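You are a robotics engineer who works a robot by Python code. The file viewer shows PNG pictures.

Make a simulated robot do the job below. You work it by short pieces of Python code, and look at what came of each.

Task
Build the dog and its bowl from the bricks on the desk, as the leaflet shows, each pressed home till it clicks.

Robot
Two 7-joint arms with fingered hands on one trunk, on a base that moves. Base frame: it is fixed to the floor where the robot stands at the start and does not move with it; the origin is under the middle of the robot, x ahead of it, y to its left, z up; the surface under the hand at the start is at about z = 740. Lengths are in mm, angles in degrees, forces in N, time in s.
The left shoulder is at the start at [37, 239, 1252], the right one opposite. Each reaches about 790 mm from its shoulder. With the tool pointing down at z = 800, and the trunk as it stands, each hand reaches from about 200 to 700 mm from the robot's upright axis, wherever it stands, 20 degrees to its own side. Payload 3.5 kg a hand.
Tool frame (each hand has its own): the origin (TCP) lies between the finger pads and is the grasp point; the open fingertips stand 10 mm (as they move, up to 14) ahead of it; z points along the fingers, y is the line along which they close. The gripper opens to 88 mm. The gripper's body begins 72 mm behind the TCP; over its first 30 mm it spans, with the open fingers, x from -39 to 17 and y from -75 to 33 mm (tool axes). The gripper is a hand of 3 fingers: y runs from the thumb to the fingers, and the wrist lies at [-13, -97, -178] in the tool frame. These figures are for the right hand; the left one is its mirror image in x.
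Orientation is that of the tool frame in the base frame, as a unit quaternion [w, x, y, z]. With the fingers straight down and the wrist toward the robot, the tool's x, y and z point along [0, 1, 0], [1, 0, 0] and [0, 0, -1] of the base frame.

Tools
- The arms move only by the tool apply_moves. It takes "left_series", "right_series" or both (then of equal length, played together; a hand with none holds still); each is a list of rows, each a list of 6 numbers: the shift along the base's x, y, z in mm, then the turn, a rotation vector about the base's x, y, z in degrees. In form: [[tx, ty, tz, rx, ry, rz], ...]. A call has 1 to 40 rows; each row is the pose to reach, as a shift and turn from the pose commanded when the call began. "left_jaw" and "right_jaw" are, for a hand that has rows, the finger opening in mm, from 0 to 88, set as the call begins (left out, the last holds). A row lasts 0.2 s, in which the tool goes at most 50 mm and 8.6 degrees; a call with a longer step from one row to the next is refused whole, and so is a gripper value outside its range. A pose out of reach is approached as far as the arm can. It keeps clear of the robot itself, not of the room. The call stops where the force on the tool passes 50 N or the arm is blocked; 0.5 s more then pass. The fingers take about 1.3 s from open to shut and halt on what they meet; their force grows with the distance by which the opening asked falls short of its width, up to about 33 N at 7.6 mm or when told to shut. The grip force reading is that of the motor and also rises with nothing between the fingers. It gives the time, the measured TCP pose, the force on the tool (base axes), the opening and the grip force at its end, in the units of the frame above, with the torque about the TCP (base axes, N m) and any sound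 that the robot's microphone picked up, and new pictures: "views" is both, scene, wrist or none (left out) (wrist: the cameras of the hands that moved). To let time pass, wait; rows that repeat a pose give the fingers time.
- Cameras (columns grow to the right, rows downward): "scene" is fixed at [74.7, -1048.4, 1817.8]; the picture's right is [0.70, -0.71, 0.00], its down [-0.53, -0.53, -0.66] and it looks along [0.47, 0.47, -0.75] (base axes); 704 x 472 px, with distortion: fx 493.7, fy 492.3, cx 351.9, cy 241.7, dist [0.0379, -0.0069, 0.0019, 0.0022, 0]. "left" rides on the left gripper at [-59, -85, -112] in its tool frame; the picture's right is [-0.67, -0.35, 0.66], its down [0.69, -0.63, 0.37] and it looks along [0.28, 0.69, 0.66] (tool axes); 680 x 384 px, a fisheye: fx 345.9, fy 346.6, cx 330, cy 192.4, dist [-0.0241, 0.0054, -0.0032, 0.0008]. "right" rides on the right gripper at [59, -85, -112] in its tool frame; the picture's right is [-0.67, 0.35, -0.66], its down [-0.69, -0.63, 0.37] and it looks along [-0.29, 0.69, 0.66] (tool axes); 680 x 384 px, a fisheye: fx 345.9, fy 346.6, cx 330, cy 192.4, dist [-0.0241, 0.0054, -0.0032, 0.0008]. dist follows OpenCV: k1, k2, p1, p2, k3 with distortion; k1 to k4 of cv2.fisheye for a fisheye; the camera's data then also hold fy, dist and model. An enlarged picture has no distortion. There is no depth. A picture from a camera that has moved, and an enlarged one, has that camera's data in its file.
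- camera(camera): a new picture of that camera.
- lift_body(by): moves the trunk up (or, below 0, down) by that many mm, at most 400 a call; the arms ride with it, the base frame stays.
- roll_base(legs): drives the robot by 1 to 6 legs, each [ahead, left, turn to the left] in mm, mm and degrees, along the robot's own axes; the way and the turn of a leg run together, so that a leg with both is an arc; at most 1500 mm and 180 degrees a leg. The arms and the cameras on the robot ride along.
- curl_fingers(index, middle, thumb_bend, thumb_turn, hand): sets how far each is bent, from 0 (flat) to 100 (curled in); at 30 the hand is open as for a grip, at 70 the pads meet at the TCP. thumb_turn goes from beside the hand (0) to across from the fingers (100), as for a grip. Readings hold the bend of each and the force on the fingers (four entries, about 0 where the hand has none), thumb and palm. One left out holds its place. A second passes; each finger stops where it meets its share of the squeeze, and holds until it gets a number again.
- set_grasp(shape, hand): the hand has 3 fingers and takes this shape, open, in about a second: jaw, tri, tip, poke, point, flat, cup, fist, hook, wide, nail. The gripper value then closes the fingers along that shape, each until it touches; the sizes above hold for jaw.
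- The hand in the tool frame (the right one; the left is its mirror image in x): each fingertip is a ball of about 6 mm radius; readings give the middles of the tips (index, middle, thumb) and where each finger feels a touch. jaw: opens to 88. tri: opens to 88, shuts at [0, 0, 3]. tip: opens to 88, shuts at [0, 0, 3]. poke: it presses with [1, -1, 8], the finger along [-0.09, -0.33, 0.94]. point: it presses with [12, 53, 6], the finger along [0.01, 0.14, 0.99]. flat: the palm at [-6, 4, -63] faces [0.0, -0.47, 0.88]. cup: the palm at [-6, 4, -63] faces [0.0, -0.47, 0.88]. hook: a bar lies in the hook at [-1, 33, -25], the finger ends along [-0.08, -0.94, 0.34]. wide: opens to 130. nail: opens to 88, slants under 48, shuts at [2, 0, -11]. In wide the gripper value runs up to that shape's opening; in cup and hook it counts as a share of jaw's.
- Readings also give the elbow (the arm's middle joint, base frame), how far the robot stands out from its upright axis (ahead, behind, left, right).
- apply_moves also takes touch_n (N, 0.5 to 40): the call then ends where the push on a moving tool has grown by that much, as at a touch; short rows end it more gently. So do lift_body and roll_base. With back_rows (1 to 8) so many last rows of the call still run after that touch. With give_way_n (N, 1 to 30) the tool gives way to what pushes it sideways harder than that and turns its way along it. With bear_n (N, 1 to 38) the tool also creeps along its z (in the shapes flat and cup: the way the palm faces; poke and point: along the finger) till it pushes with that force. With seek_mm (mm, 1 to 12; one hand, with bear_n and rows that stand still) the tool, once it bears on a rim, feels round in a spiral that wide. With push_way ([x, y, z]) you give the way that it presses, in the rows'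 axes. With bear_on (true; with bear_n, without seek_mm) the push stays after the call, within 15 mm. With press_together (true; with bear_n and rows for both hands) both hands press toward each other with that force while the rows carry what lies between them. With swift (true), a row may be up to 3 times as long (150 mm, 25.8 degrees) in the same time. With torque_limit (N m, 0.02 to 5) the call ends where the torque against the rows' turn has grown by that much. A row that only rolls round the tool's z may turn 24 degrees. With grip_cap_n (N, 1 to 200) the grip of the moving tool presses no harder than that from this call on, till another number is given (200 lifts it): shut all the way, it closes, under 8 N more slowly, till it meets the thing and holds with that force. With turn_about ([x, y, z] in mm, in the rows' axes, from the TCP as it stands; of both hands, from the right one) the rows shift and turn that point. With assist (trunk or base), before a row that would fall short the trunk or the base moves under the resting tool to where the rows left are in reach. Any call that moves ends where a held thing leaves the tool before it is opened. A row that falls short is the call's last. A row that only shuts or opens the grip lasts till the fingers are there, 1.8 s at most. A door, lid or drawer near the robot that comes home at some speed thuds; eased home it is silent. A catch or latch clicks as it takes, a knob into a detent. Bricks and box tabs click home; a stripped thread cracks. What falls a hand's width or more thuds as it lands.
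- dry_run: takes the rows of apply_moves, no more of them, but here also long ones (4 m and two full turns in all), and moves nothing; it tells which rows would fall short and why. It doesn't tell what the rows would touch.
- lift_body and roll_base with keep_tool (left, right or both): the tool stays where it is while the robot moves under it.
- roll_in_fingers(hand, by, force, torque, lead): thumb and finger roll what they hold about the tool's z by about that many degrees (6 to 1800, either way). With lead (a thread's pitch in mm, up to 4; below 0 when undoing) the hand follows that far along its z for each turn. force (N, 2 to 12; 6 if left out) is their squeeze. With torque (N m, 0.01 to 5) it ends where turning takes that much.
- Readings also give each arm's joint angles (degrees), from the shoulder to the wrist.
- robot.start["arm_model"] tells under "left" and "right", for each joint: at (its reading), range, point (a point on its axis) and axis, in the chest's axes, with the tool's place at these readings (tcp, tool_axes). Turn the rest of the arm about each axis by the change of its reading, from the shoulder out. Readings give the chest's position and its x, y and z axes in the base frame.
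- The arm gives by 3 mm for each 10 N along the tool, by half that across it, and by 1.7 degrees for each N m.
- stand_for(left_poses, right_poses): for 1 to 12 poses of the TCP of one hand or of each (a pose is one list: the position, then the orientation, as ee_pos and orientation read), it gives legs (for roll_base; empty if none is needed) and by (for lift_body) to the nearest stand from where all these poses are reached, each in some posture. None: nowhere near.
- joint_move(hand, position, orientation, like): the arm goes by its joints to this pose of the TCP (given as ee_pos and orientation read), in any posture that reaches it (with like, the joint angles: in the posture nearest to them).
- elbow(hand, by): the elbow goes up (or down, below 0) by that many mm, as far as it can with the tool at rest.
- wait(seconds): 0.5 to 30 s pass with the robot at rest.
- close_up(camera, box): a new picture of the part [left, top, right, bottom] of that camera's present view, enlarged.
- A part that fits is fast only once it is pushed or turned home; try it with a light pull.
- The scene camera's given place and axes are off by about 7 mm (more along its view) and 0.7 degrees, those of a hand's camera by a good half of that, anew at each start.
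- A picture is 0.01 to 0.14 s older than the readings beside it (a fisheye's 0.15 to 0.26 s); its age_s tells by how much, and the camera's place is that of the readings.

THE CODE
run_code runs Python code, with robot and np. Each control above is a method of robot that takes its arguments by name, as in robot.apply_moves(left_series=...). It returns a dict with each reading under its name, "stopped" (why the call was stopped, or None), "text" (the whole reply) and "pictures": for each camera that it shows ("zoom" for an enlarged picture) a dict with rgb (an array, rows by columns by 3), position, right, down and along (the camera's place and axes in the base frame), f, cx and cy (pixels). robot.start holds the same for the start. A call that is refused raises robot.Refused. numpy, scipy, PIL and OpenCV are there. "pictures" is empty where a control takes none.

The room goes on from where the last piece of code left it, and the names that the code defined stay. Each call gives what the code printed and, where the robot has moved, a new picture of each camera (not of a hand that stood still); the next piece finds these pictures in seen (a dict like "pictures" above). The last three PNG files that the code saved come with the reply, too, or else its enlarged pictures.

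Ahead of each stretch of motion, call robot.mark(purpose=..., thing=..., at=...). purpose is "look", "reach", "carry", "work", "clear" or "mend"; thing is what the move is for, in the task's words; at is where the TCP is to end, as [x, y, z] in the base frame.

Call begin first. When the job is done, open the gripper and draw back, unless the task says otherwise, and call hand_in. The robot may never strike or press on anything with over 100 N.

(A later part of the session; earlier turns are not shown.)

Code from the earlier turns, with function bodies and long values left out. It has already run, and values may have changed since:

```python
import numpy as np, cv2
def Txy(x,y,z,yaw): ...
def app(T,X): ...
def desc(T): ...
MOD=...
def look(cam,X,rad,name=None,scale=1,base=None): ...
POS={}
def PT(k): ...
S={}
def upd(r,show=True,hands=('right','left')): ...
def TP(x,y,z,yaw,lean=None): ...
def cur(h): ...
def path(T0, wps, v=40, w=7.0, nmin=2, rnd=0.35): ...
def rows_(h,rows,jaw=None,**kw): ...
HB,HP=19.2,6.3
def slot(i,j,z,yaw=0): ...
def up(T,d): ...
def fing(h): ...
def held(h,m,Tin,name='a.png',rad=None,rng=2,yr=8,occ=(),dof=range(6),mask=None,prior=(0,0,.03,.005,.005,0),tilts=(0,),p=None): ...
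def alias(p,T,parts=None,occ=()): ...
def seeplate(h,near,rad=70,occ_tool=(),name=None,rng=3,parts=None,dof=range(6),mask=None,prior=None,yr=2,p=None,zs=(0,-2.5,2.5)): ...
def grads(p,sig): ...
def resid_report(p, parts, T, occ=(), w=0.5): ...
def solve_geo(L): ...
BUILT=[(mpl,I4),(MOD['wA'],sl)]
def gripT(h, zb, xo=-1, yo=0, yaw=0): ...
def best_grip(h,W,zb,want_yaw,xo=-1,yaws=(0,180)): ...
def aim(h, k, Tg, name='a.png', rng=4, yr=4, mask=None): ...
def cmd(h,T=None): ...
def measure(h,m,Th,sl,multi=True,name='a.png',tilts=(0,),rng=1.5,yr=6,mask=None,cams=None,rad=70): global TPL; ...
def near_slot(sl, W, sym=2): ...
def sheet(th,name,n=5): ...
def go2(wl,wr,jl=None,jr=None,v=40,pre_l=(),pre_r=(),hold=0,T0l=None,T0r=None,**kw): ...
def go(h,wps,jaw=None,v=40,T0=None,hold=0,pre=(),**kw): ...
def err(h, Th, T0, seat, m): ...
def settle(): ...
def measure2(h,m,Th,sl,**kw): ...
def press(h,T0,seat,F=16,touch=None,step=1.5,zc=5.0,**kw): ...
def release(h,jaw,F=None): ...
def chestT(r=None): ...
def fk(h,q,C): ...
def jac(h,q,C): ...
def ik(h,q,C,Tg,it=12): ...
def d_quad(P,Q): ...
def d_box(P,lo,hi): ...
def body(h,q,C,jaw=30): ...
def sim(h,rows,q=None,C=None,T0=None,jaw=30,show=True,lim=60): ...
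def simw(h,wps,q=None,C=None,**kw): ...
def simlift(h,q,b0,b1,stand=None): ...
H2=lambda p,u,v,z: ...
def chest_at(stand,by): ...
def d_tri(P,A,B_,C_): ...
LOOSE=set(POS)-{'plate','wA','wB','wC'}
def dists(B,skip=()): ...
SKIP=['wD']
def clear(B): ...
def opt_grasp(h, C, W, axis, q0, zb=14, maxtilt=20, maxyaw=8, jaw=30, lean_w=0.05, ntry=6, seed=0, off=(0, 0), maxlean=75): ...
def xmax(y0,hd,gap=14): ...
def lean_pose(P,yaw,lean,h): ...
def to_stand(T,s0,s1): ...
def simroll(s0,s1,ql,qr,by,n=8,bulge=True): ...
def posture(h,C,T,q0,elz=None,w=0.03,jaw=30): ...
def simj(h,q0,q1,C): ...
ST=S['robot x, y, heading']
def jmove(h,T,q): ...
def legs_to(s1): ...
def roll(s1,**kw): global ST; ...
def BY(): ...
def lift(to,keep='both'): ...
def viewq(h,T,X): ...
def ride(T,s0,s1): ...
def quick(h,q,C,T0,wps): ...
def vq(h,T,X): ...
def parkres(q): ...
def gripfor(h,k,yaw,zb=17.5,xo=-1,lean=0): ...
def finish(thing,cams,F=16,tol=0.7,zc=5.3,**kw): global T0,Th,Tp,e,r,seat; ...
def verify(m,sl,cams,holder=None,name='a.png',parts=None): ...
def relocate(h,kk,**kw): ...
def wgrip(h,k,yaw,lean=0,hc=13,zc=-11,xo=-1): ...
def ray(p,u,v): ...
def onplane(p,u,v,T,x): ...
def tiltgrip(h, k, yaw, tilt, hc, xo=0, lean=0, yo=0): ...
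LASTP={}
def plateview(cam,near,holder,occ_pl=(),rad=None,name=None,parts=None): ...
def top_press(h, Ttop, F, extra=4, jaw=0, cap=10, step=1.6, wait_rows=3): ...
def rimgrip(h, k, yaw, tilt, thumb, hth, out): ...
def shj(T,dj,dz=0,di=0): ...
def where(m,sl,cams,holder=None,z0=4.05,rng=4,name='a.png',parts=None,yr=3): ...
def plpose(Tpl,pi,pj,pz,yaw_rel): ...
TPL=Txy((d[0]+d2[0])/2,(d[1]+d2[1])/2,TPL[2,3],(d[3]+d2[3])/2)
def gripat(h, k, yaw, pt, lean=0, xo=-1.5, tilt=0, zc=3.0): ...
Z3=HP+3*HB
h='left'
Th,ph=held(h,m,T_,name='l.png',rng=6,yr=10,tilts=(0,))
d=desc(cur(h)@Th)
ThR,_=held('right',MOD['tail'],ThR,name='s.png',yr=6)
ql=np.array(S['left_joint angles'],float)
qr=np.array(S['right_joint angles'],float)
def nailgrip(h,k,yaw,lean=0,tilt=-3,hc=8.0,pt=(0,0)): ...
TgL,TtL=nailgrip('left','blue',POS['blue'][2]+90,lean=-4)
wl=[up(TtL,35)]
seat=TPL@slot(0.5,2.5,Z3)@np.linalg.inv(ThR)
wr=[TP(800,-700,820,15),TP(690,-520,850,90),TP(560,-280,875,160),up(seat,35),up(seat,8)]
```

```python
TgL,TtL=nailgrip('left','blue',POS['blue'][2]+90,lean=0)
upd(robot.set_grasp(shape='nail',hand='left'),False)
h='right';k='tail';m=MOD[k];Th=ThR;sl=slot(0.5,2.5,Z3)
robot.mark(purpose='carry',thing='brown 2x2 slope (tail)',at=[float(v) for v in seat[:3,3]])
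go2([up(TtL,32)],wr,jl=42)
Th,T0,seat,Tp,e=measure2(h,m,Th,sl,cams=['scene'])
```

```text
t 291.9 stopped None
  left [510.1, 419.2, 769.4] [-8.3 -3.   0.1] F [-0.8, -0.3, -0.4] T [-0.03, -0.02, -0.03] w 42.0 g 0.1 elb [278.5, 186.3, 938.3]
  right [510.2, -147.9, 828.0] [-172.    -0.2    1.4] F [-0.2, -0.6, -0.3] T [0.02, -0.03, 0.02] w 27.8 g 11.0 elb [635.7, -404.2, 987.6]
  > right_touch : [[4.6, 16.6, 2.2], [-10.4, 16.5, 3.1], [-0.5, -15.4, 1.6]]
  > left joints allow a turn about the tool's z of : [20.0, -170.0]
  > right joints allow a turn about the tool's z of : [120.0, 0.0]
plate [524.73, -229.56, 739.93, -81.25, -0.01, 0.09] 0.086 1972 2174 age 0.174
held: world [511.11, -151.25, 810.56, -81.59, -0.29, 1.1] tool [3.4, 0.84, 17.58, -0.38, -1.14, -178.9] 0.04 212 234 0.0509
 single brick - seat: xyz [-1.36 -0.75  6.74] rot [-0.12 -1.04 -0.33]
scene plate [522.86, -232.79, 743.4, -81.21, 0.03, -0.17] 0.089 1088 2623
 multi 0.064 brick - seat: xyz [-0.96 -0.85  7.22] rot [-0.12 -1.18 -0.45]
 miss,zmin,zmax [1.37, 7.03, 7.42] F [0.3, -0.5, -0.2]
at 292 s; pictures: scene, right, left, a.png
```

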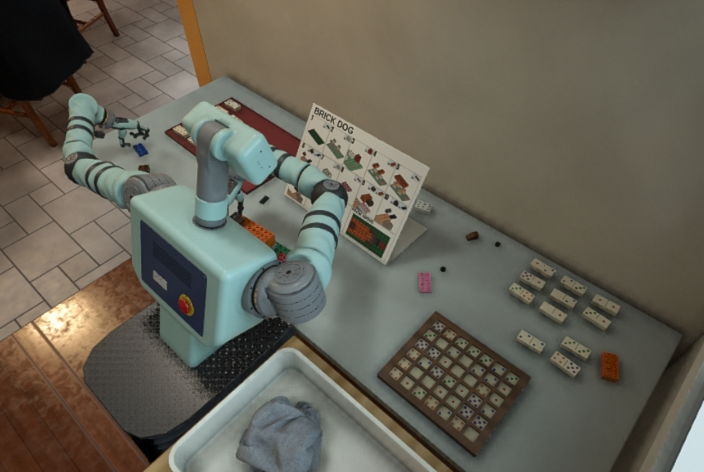

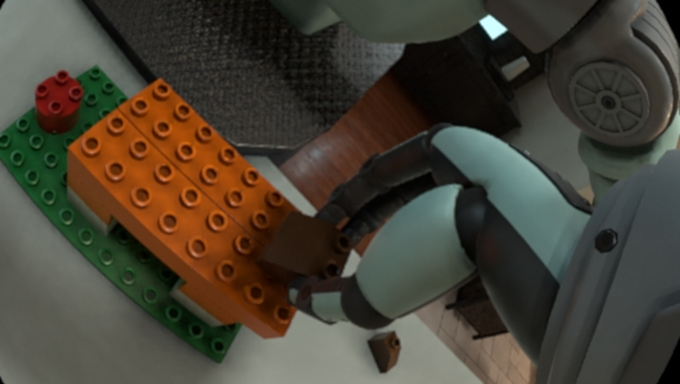

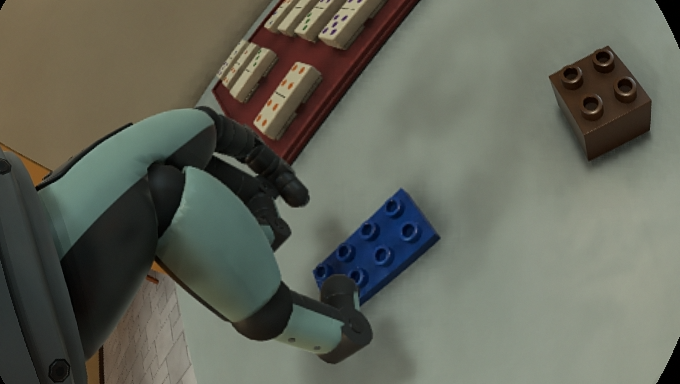

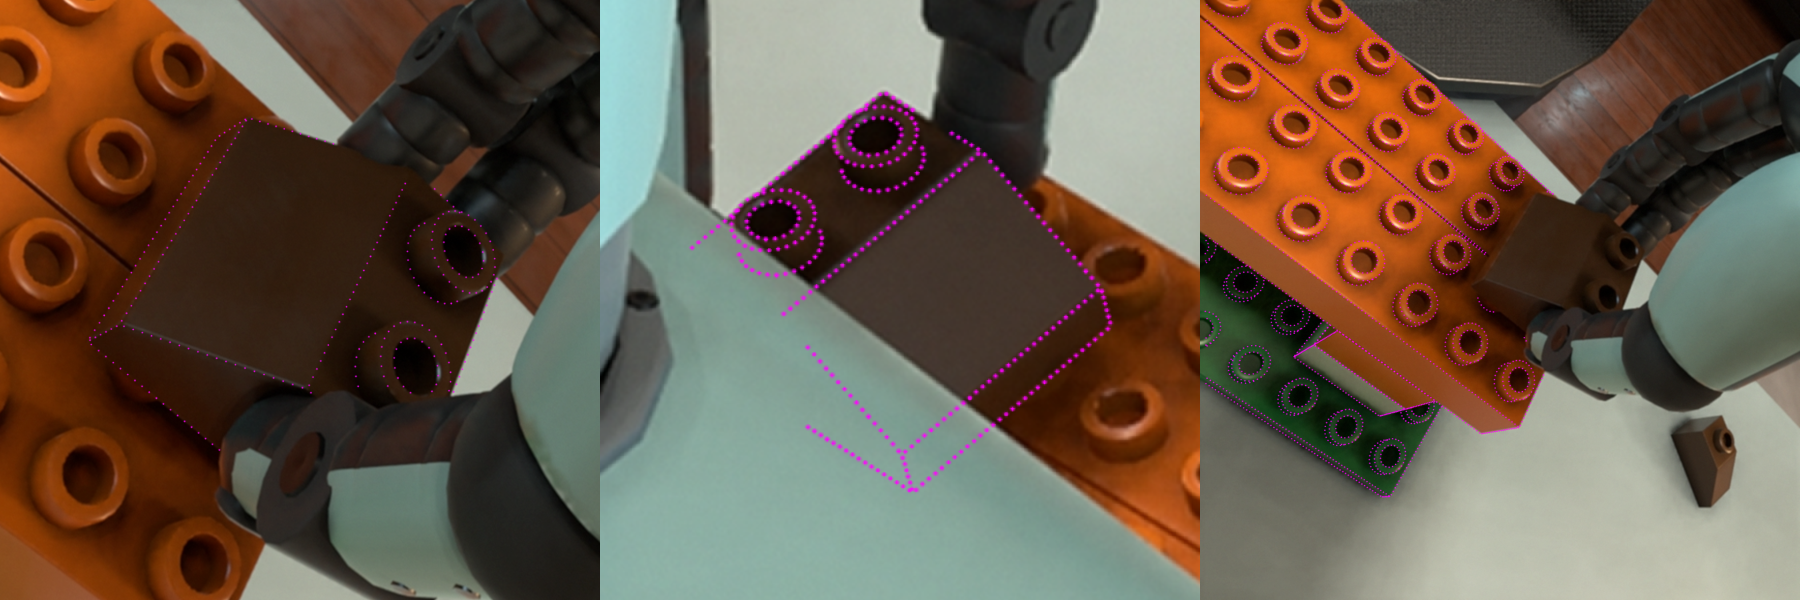

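```python
r={}
finish('brown 2x2 slope (tail)',['scene'],F=18,zc=5.2,tol=1.0)
if 'heard' in r: verify(m,sl,['right','scene'],'right')
```

```text
t 293.1 stopped None
  right [512.9, -149.1, 825.6] [-171.6   -1.2    0.9] F [-0.9, 0.3, 0.0] T [0.02, 0.03, 0.06] w 28.1 g 11.2 elb [638.6, -407.1, 994.3]
  > right_touch : [[6.1, 15.5, 3.4], [-10.1, 15.9, 2.7], [-1.3, -16.1, 2.3]]
  > right joints allow a turn about the tool's z of : [120.0, 0.0]
plate [524.78, -228.44, 739.72, -81.32, 0.01, -0.03] 0.087 2020 2214 age 0.174
held: world [512.68, -148.85, 808.68, -80.16, 0.3, -0.09] tool [3.08, 0.54, 17.51, -1.42, -1.18, -178.9] 0.054 214 226 0.0509
 single brick - seat: xyz [-0.06  0.52  5.05] rot [0.28 0.1  1.16]
scene plate [522.37, -233.26, 743.96, -81.27, -0.01, -0.21] 0.089 1075 2526
 multi 0.074 brick - seat: xyz [0.25 0.42 5.4 ] rot [0.34 0.07 1.07]
 miss,zmin,zmax [0.69, 5.35, 5.45] F [0.0, -0.2, -0.7]
t 296.1 stopped None
  right [511.9, -146.6, 817.6] [-172.5   -1.2    1.5] F [0.9, 0.3, 11.9] T [0.0, -0.01, -0.01] w 28.2 g 10.5 elb [634.8, -404.3, 1017.7]
  > right_touch : [[4.9, 16.2, 3.0], [-8.2, 16.0, 3.0], [-1.4, -16.3, 3.3]]
  > right joints allow a turn about the tool's z of : [80.0, 0.0]
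plate [525.58, -229.57, 739.83, -81.3, 0.01, -0.04] 0.087 1947 2140 age 0.201
held: world [512.67, -150.45, 803.92, -80.98, -3.75, -0.45] tool [4.32, 0.81, 15.01, -1.38, 2.24, -179.13] 0.055 201 226 0.0485
 single brick - seat: xyz [-0.86  0.04  0.18] rot [-3.78 -0.18  0.31]
scene plate [522.7, -234.43, 744.39, -81.25, -0.04, -0.27] 0.09 1118 2515
 multi 0.075 brick - seat: xyz [-0.04 -0.3   0.93] rot [-4.08 -0.7   0.14]
 miss,zmin,zmax [0.35, 0.36, 1.5] F [1.2, -0.8, 12.6]
at 297 s; pictures: scene, right, a.png
```

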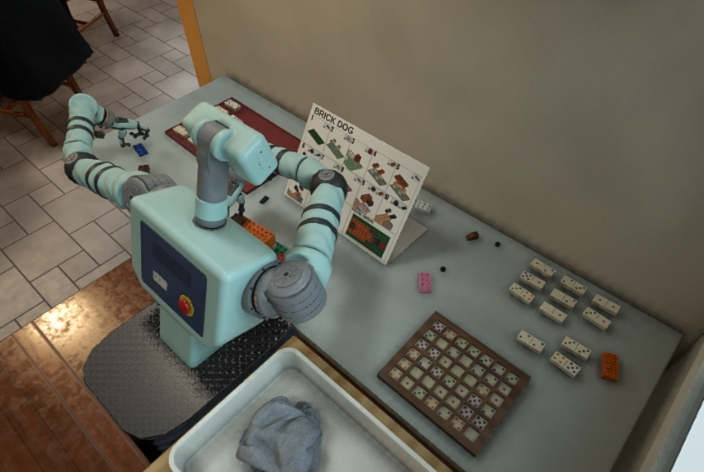

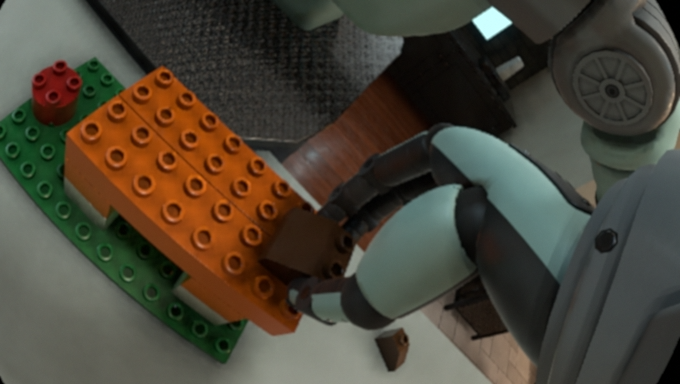

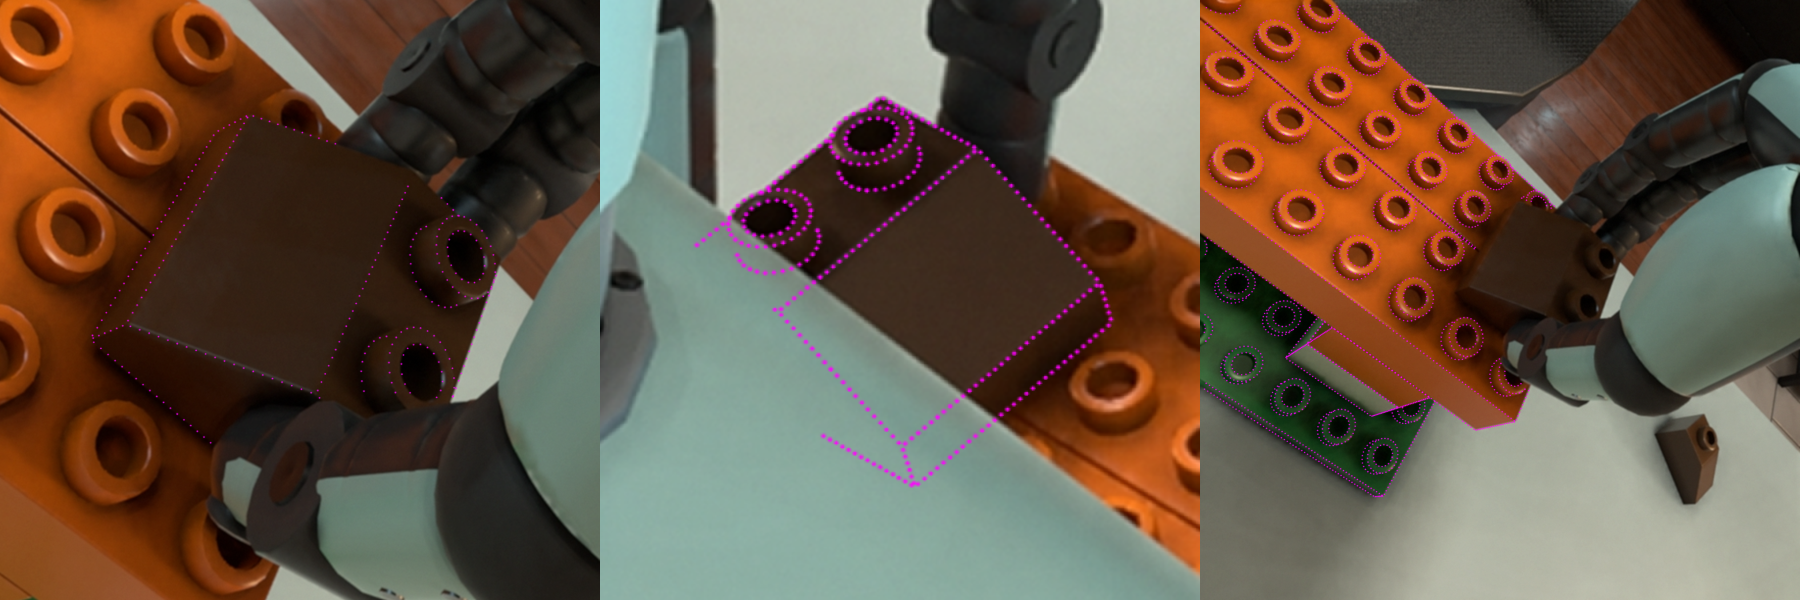

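```python
dzt=cur(h)[:3,3]-T0[:3,3]
Ttop=plpose(Tp,-80+6,3,Z3+HB+1.0+10.9,-90);Ttop[:3,3]+=dzt;print(desc(Ttop),desc(cur(h)))
robot.mark(purpose='work',thing='press home from above: tail',at=[float(v) for v in up(Ttop,-2)[:3,3]])
T=cur(h)
go(h,[up(T,17),up(Ttop,7)],jaw=40,pre=[[0,0,3.5],[0,0,5]],v=14)
r=top_press(h,Ttop,22,extra=4,wait_rows=2)
settle();fing(h);verify(m,sl,['right','scene'],'right');
```

```text
[516.25, -156.95, 833.65, -81.3, 0.0, 180.0] [512.0, -146.6, 817.6, -82.44, -1.47, 178.85]
t 298.3 stopped None
  right [515.5, -156.6, 839.6] [-1.711e+02  1.000e-01 -1.000e-01] F [0.3, -0.4, -0.3] T [-0.01, 0.0, 0.04] w 40.4 g 0.1 elb [647.8, -417.6, 1025.9]
  > right joints allow a turn about the tool's z of : [80.0, -10.0]
t 301.3 stopped None
  right [514.0, -158.4, 828.3] [-1.716e+02 -1.000e-01 -4.000e-01] F [-1.2, -1.3, 20.6] T [0.17, -0.04, 0.04] w 0.0 g 10.1 elb [645.4, -418.8, 1016.8]
  > right_touch : [None, [-8.8, -3.7, 5.2], [-2.0, -2.7, 4.4]]
  > right joints allow a turn about the tool's z of : [80.0, -10.0]
  > heard : click
  tips [[5.5, 2.8, 4.7], [-8.2, -0.3, -0.7], [-0.3, -2.2, 1.6]] touch [None, [-9.7, -3.1, 4.8], [-1.9, -2.1, 4.9]] ff [0.0, 15.9, 0.0, 0.0, 17.4, 0.0] bend [70.0, 73.0, 70.0, 100.0]
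right plate [526.25, -228.28, 740.59, -81.74, 0.02, 0.01] 0.08 1939 2137
scene plate [523.79, -232.34, 744.63, -81.66, -0.05, -0.27] 0.084 1205 2589
verify: xyz [ 0.11 -0.23  0.32] rot [-0.85 -0.78  0.35] corner z [ 0.34 -0.13  0.77  0.3 ] 0.061 105 191
at 302 s; pictures: scene, right, a.png
```

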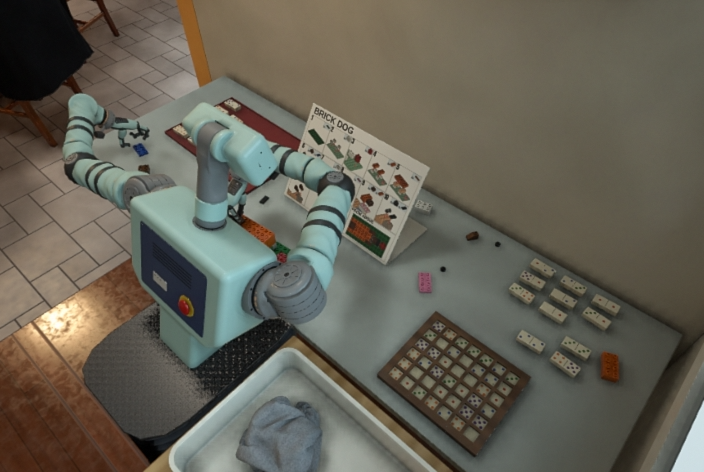

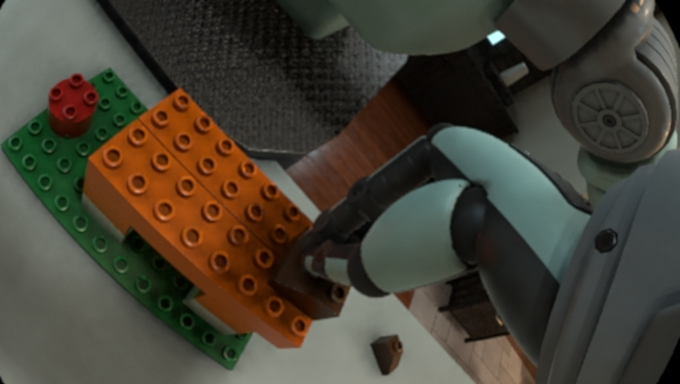

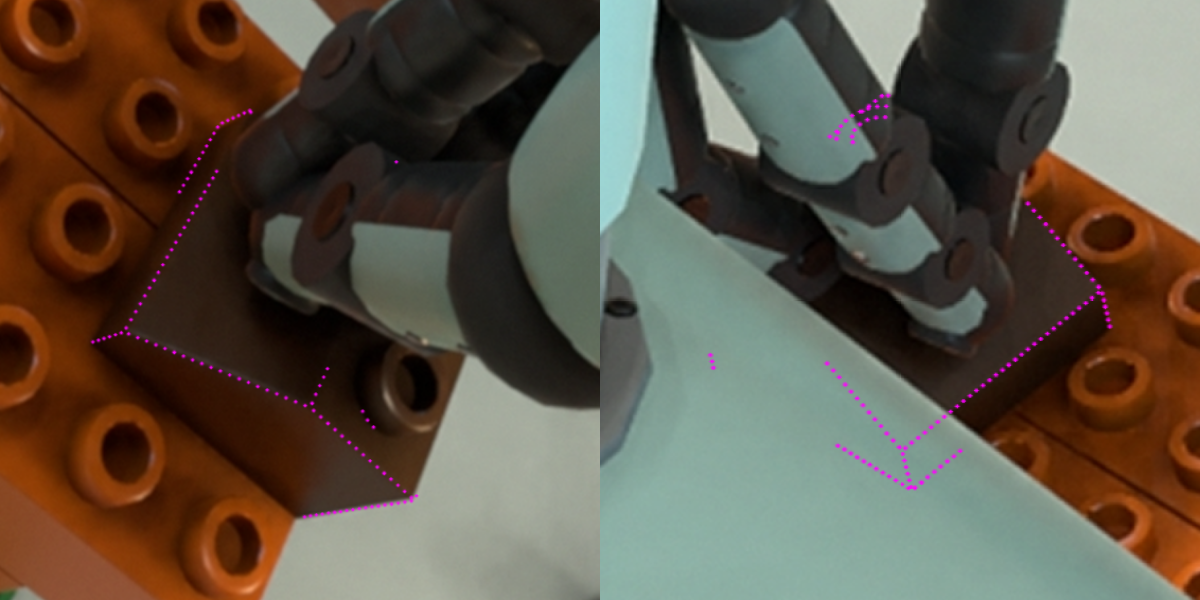

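```python
BUILT.append((m,sl));LOOSE.discard('tail')
d=desc(LASTP['right']);TPL=Txy(d[0]-1.5,d[1]-1,TPL[2,3],d[3])
SKIP[:]=['w23','blue']
T0L,TtL=aim('left','blue',TgL,name='l.png',rng=5,yr=5);fing('left');relocate('left','br',rng=6,yr=6)
TgR,TtR=gripat('right','w23',POS['w23'][2]+180,[0,0,14],lean=-28,tilt=-4)
T=cur('right');Tw=up(TtR,32);Tw2=Tw.copy();Tw2[:3,3]+=[-15,-110,15]
wr=[up(T,35),TP(570,-300,875,160),lean_pose((690,-590,840),110,-12,'right'),lean_pose((880,-630,810),105,-25,'right'),Tw2,Tw]
q,_,_=simw('right',wr,jaw=60,lim=50)
simw('right',[TtR],q,jaw=60,lim=50)
print(robot.dry_run(right_series=path(cmd('right'),wr))['text'])
```

```text
blue [508.69, 418.32, 739.15, -98.67, 0.0, 0.0] d [ 0.88 -1.07  0.43] 0.05 482 512
  tips [[-0.5, 26.9, -9.9], [8.0, -2.2, -39.6], [0.6, -27.6, -10.7]] touch [[-4.3, 24.3, 10.2], [6.9, 27.2, 9.5], [1.6, -25.7, 7.7]] ff [0.0, 0.1, 0.0, 0.0, 0.0, 0.1] bend [58.0, 93.0, 38.0, 100.0]
left br [460.74, 305.21, 738.43, -122.16, 0.0, 0.0] d [-0.04 -2.14 -0.3 ] 0.084 371 407
right ikerr 0.2 elbow [ 672. -676.  968.] wrist [ 940. -576.  943.] q [ 91.  46. -66.  51. 146. -69. -85.] {'leaflet': (37, 'forearm'), 'props': (33, 'finger'), 'ear2': (33, 'finger'), 'build': (13, 'finger')}
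right ikerr 0.1 elbow [ 671. -669.  951.] wrist [ 940. -576.  911.] q [ 88.  44. -66.  48. 146. -67. -89.] {'leaflet': (37, 'forearm'), 'props': (25, 'finger')}
every row is in reach
right fingertips at the last pose, as now bent (base frame): [[974.0, -449.0, 779.0], [986.0, -449.0, 790.0], [980.0, -453.0, 783.0]]
at 302 s; pictures: scene, l.png
```

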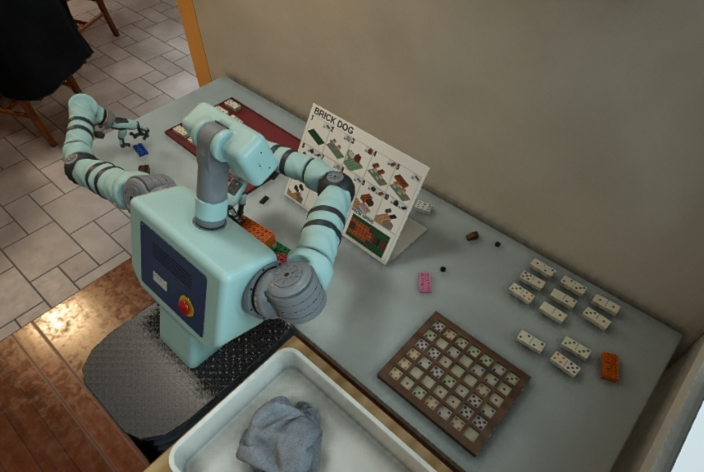

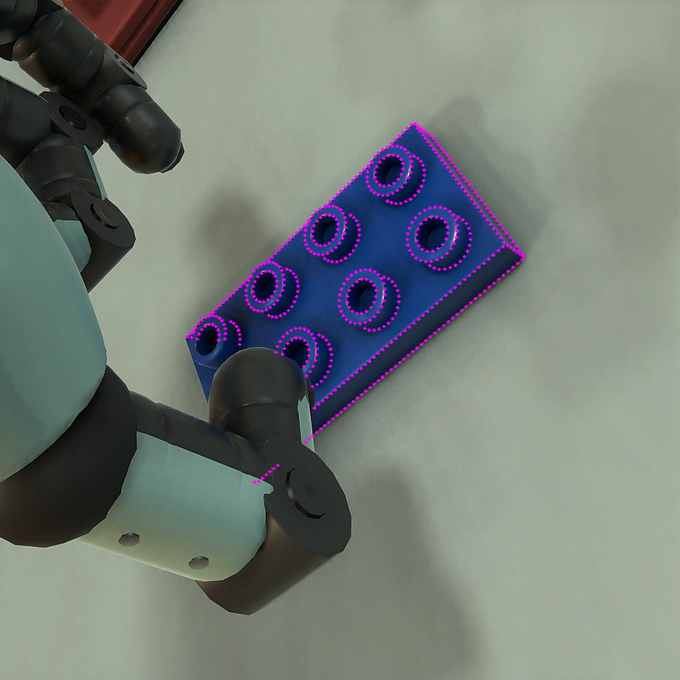

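```python
robot.mark(purpose='reach',thing='white 2x3 brick (right hand) and blue 2x4 plate (left hand)',at=[float(v) for v in TtR[:3,3]])
rows_('right',[[0,0,9],[0,0,20]])
wr[0]=up(cur('right'),15)
go2([up(TtL,2.5)],wr,jr=60,T0l=T0L)
r=rows_('left',[[0,0,-z] for z in(1,2,3,4,5)],touch_n=2.5);fing('left')
settle()
T0R,TtR=aim('right','w23',TgR,name='s.png',rng=6,yr=6)
look('left',app(cur('left'),[0,0,-8]),42,'l.png',2);
```

```text
t 302.7 stopped None
  right [516.1, -158.7, 842.1] [-171.5    0.     0. ] F [0.0, 0.0, 0.3] T [0.0, -0.02, 0.01] w 0.0 g 10.0 elb [648.2, -421.5, 1026.6]
  > right joints allow a turn about the tool's z of : [80.0, -10.0]
t 308.0 stopped None
  left [512.5, 419.5, 737.7] [-8.8 -2.8 -0. ] F [0.3, 0.3, 0.3] T [0.02, 0.01, 0.0] w 42.0 g 0.1 elb [289.2, 183.3, 922.3]
  right [976.3, -450.0, 785.6] [107.8  -4.1 -28.1] F [-0.9, 0.8, 0.2] T [-0.01, 0.02, -0.03] w 60.5 g 0.1 elb [666.0, -680.6, 947.2]
  > left joints allow a turn about the tool's z of : [10.0, -160.0]
  > right joints allow a turn about the tool's z of : [50.0, -30.0]
t 309.3 stopped stopped in row 4 (left hand): the force on the tool changed by as much as was asked; the commanded pose now lies on the row's line, as far along as the tool got
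  left [513.1, 419.1, 737.4] [-8.8 -2.8 -0. ] F [0.0, 0.4, 1.0] T [0.01, 0.01, 0.02] w 42.0 g 0.1 elb [288.2, 187.9, 923.9]
  > left_touch : [None, None, [2.8, -23.7, -4.3]]
  > left joints allow a turn about the tool's z of : [10.0, -160.0]
  > stopped in row 4 (left hand) : the force on the tool changed by as much as was asked; the commanded pose now lies on the row's line, as far along as the tool got
  tips [[-0.5, 26.9, -9.9], [8.0, -2.2, -39.6], [0.6, -27.6, -10.7]] touch [None, None, [2.8, -23.7, -4.3]] ff [0.0, 0.0, 0.0, 0.0, 0.3, 0.1] bend [58.0, 93.0, 38.0, 100.0]
w23 [978.55, -451.04, 739.64, -72.22, 0.0, 0.0] d [-0.27 -0.83  0.92] 0.071 475 528
at 310 s; pictures: scene, right, left, s.png, l.png
```

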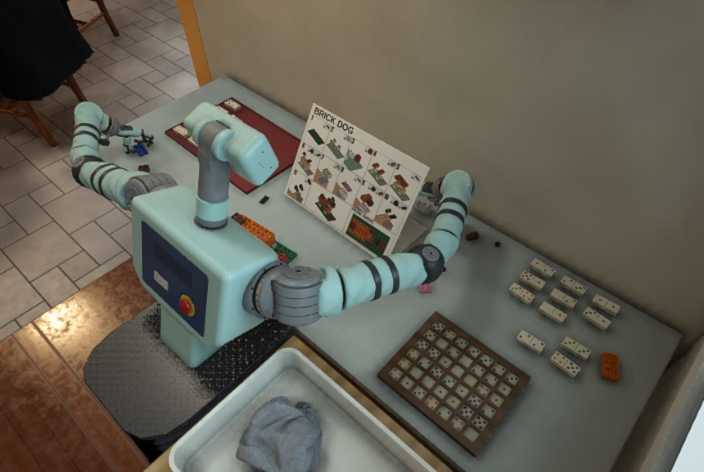

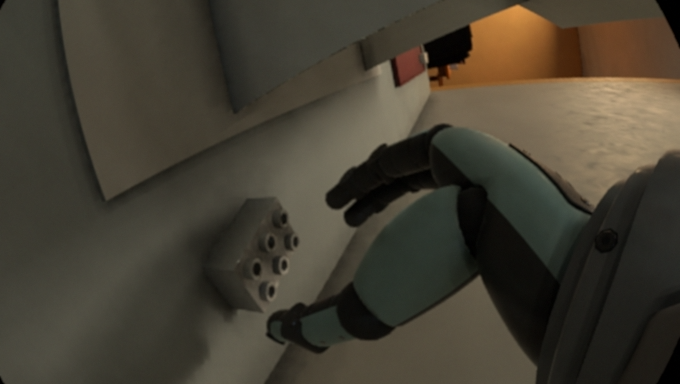

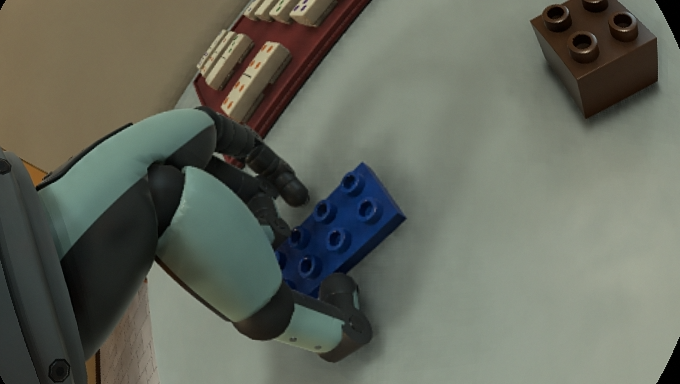

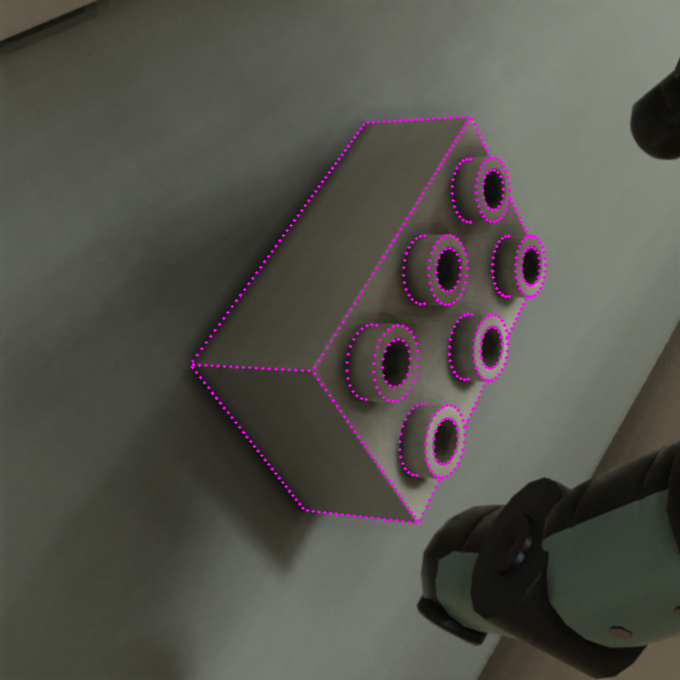

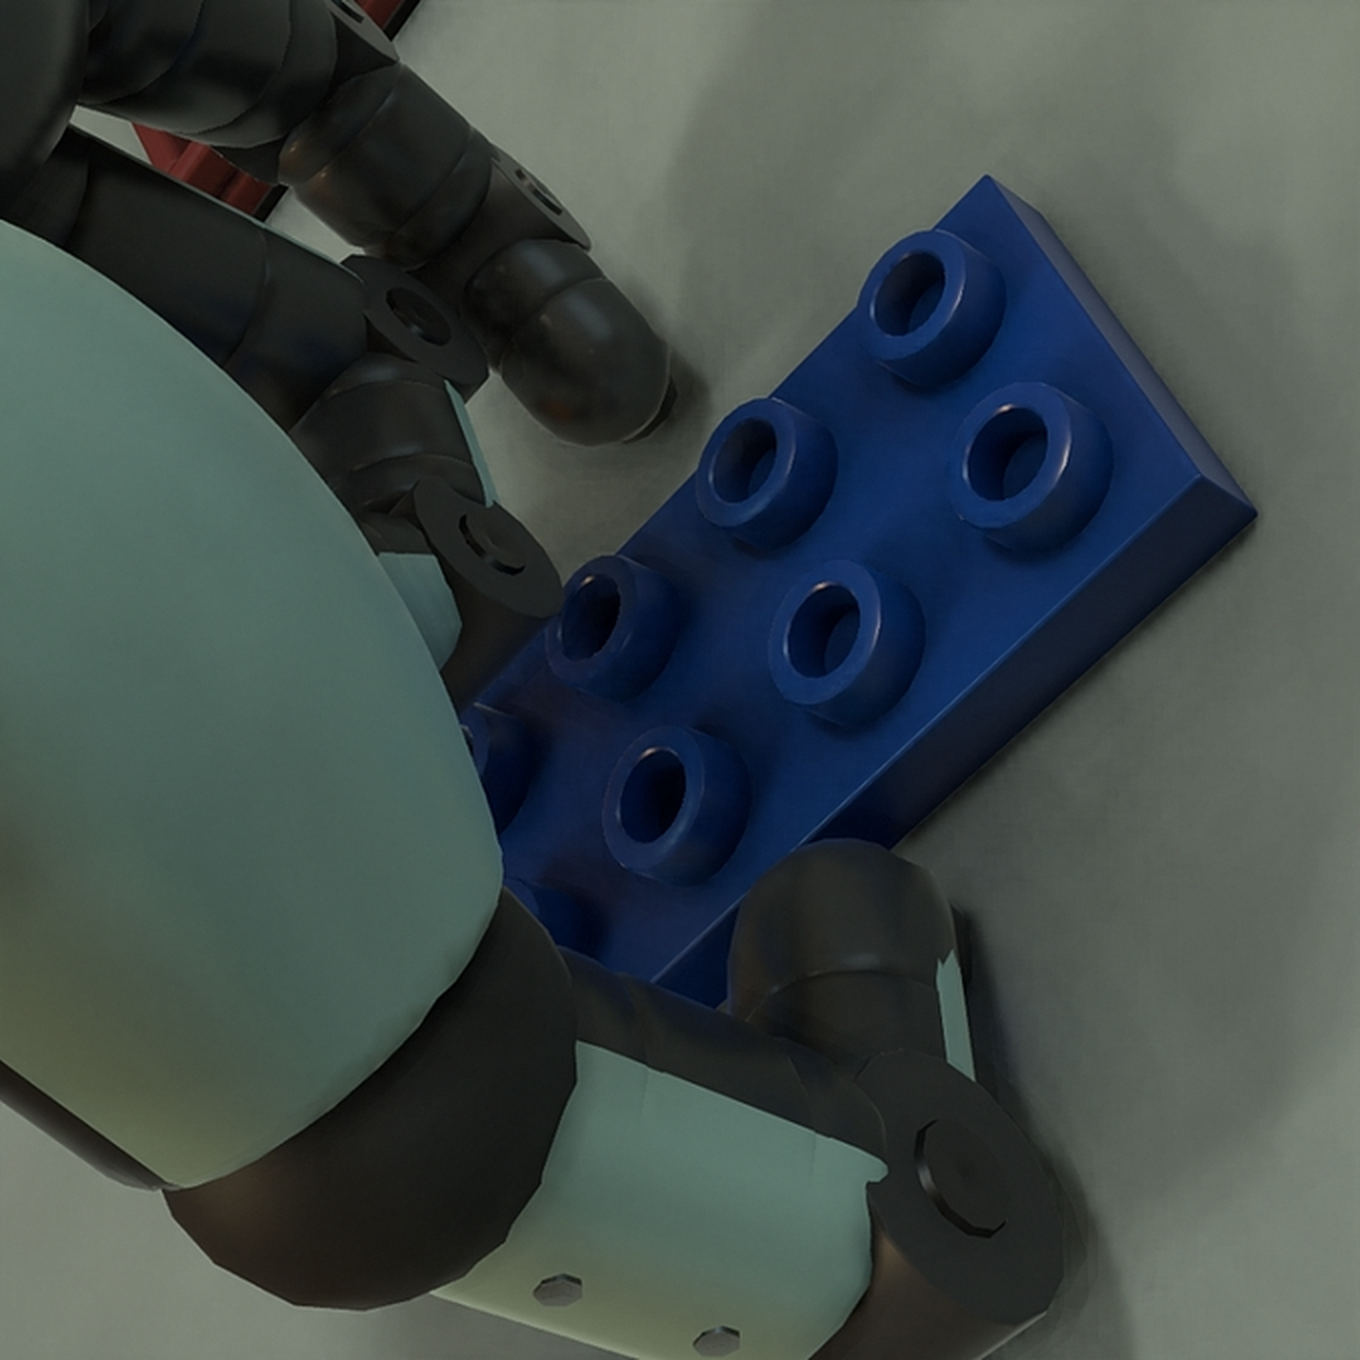

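```python
r=rows_('left',[[0,0,0],[0,0,0]],jaw=0,grip_cap_n=6,bear_n=3);fing('left')
go2([up(cmd('left'),9)],[up(TtR,-1.3)],T0r=T0R,v=16,jr=56)
rows_('right',[[0,0,0]],jaw=0,grip_cap_n=12);settle();fing('left');fing('right')
ThL,_=held('left',MOD['blue'],TgL,name='l.png',rng=4,yr=8,tilts=(0,-6,6))
print('tips in piece',app(np.linalg.inv(ThL),np.array(S['left_fingertips'])).round(1))
ThR,_=held('right',MOD['w23'],TgR,name='s.png',yr=6)
print('tips in piece',app(np.linalg.inv(ThR),np.array(S['right_fingertips'])).round(1))
```

```text
t 311.8 stopped None
  left [512.7, 418.9, 735.2] [-8.8 -2.8 -0. ] F [-0.8, -1.2, 3.2] T [0.0, -0.03, 0.0] w 26.6 g 5.7 elb [290.9, 184.0, 919.8]
  > left_mean force : [-1.08, -0.08, 3.59]
  > left_touch : [[0.8, 14.7, -7.8], None, [-0.7, -17.1, -8.0]]
  > right_mean force : [-0.1, -0.03, 0.02]
  > left joints allow a turn about the tool's z of : [10.0, -140.0]
  tips [[-2.2, 18.9, -11.5], [6.8, -3.4, -46.9], [-1.6, -20.7, -11.0]] touch [[0.8, 14.7, -7.8], None, [-0.7, -17.1, -8.0]] ff [7.3, 0.1, 0.1, 0.0, 7.6, 0.0] bend [70.0, 99.0, 50.0, 100.0]
t 313.1 stopped None
  left [513.3, 419.1, 743.6] [-8.8 -2.9 -0.1] F [-0.3, 0.1, -0.7] T [-0.02, 0.02, 0.0] w 26.4 g 6.3 elb [287.4, 186.9, 922.5]
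  right [975.0, -451.8, 754.1] [107.8  -4.1 -28.1] F [-0.1, -0.2, 0.2] T [0.0, 0.02, -0.03] w 56.5 g 0.0 elb [664.1, -674.1, 931.5]
  > left_touch : [[0.8, 15.2, -6.4], None, [0.2, -16.8, -6.8]]
  > left joints allow a turn about the tool's z of : [10.0, -160.0]
  > right joints allow a turn about the tool's z of : [50.0, -30.0]
t 314.3 stopped None
  right [974.5, -451.9, 754.2] [107.8  -4.1 -28.1] F [0.0, 1.3, 0.3] T [0.0, -0.01, -0.01] w 42.0 g 12.1 elb [662.6, -677.5, 933.8]
  > left_mean force : [-0.28, 0.15, -0.23]
  > left_touch : [[1.2, 14.3, -5.8], None, [-0.4, -16.5, -6.1]]
  > right_mean force : [-0.11, 0.11, 0.13]
  > right_touch : [[5.2, 22.9, 3.2], [-9.0, 22.7, 3.1], [-0.4, -24.1, 3.2]]
  > right joints allow a turn about the tool's z of : [50.0, -30.0]
  tips [[-2.3, 18.5, -10.0], [6.6, -2.3, -49.4], [-1.6, -20.7, -11.0]] touch [[0.9, 15.3, -6.0], None, [0.2, -15.9, -6.8]] ff [5.8, 0.0, 0.1, 0.0, 5.8, 0.1] bend [70.0, 100.0, 50.0, 100.0]
  tips [[4.4, 25.7, 4.4], [-9.3, 26.3, 3.5], [-0.6, -28.3, 3.1]] touch [[4.1, 23.2, 2.9], [-9.5, 23.2, 3.4], [-0.8, -25.1, 2.6]] ff [6.9, 4.6, 0.0, 0.0, 11.4, 0.0] bend [51.0, 51.0, 51.0, 100.0]
held: world [511.35, 417.71, 746.65, -98.27, 3.88, -3.0] tool [-1.93, 0.6, -1.52, 179.7, -3.83, 173.97] 0.044 397 438 0.0535
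tips in piece [[ -0.1  16.9  10.3]
 [-11.7  -7.8  46.6]
 [ -1.1 -22.2   7.1]]
held: world [979.1, -450.93, 740.24, -73.28, 1.21, 0.28] tool [3.93, -0.93, 14.26, -90.35, 3.06, 152.12] 0.045 330 386 0.0494
tips in piece [[-26.1  -5.5   9.8]
 [-26.5   6.1  17. ]
 [ 28.   -0.7  10.6]]
at 315 s; pictures: scene, right, left, l.png, s.png
```

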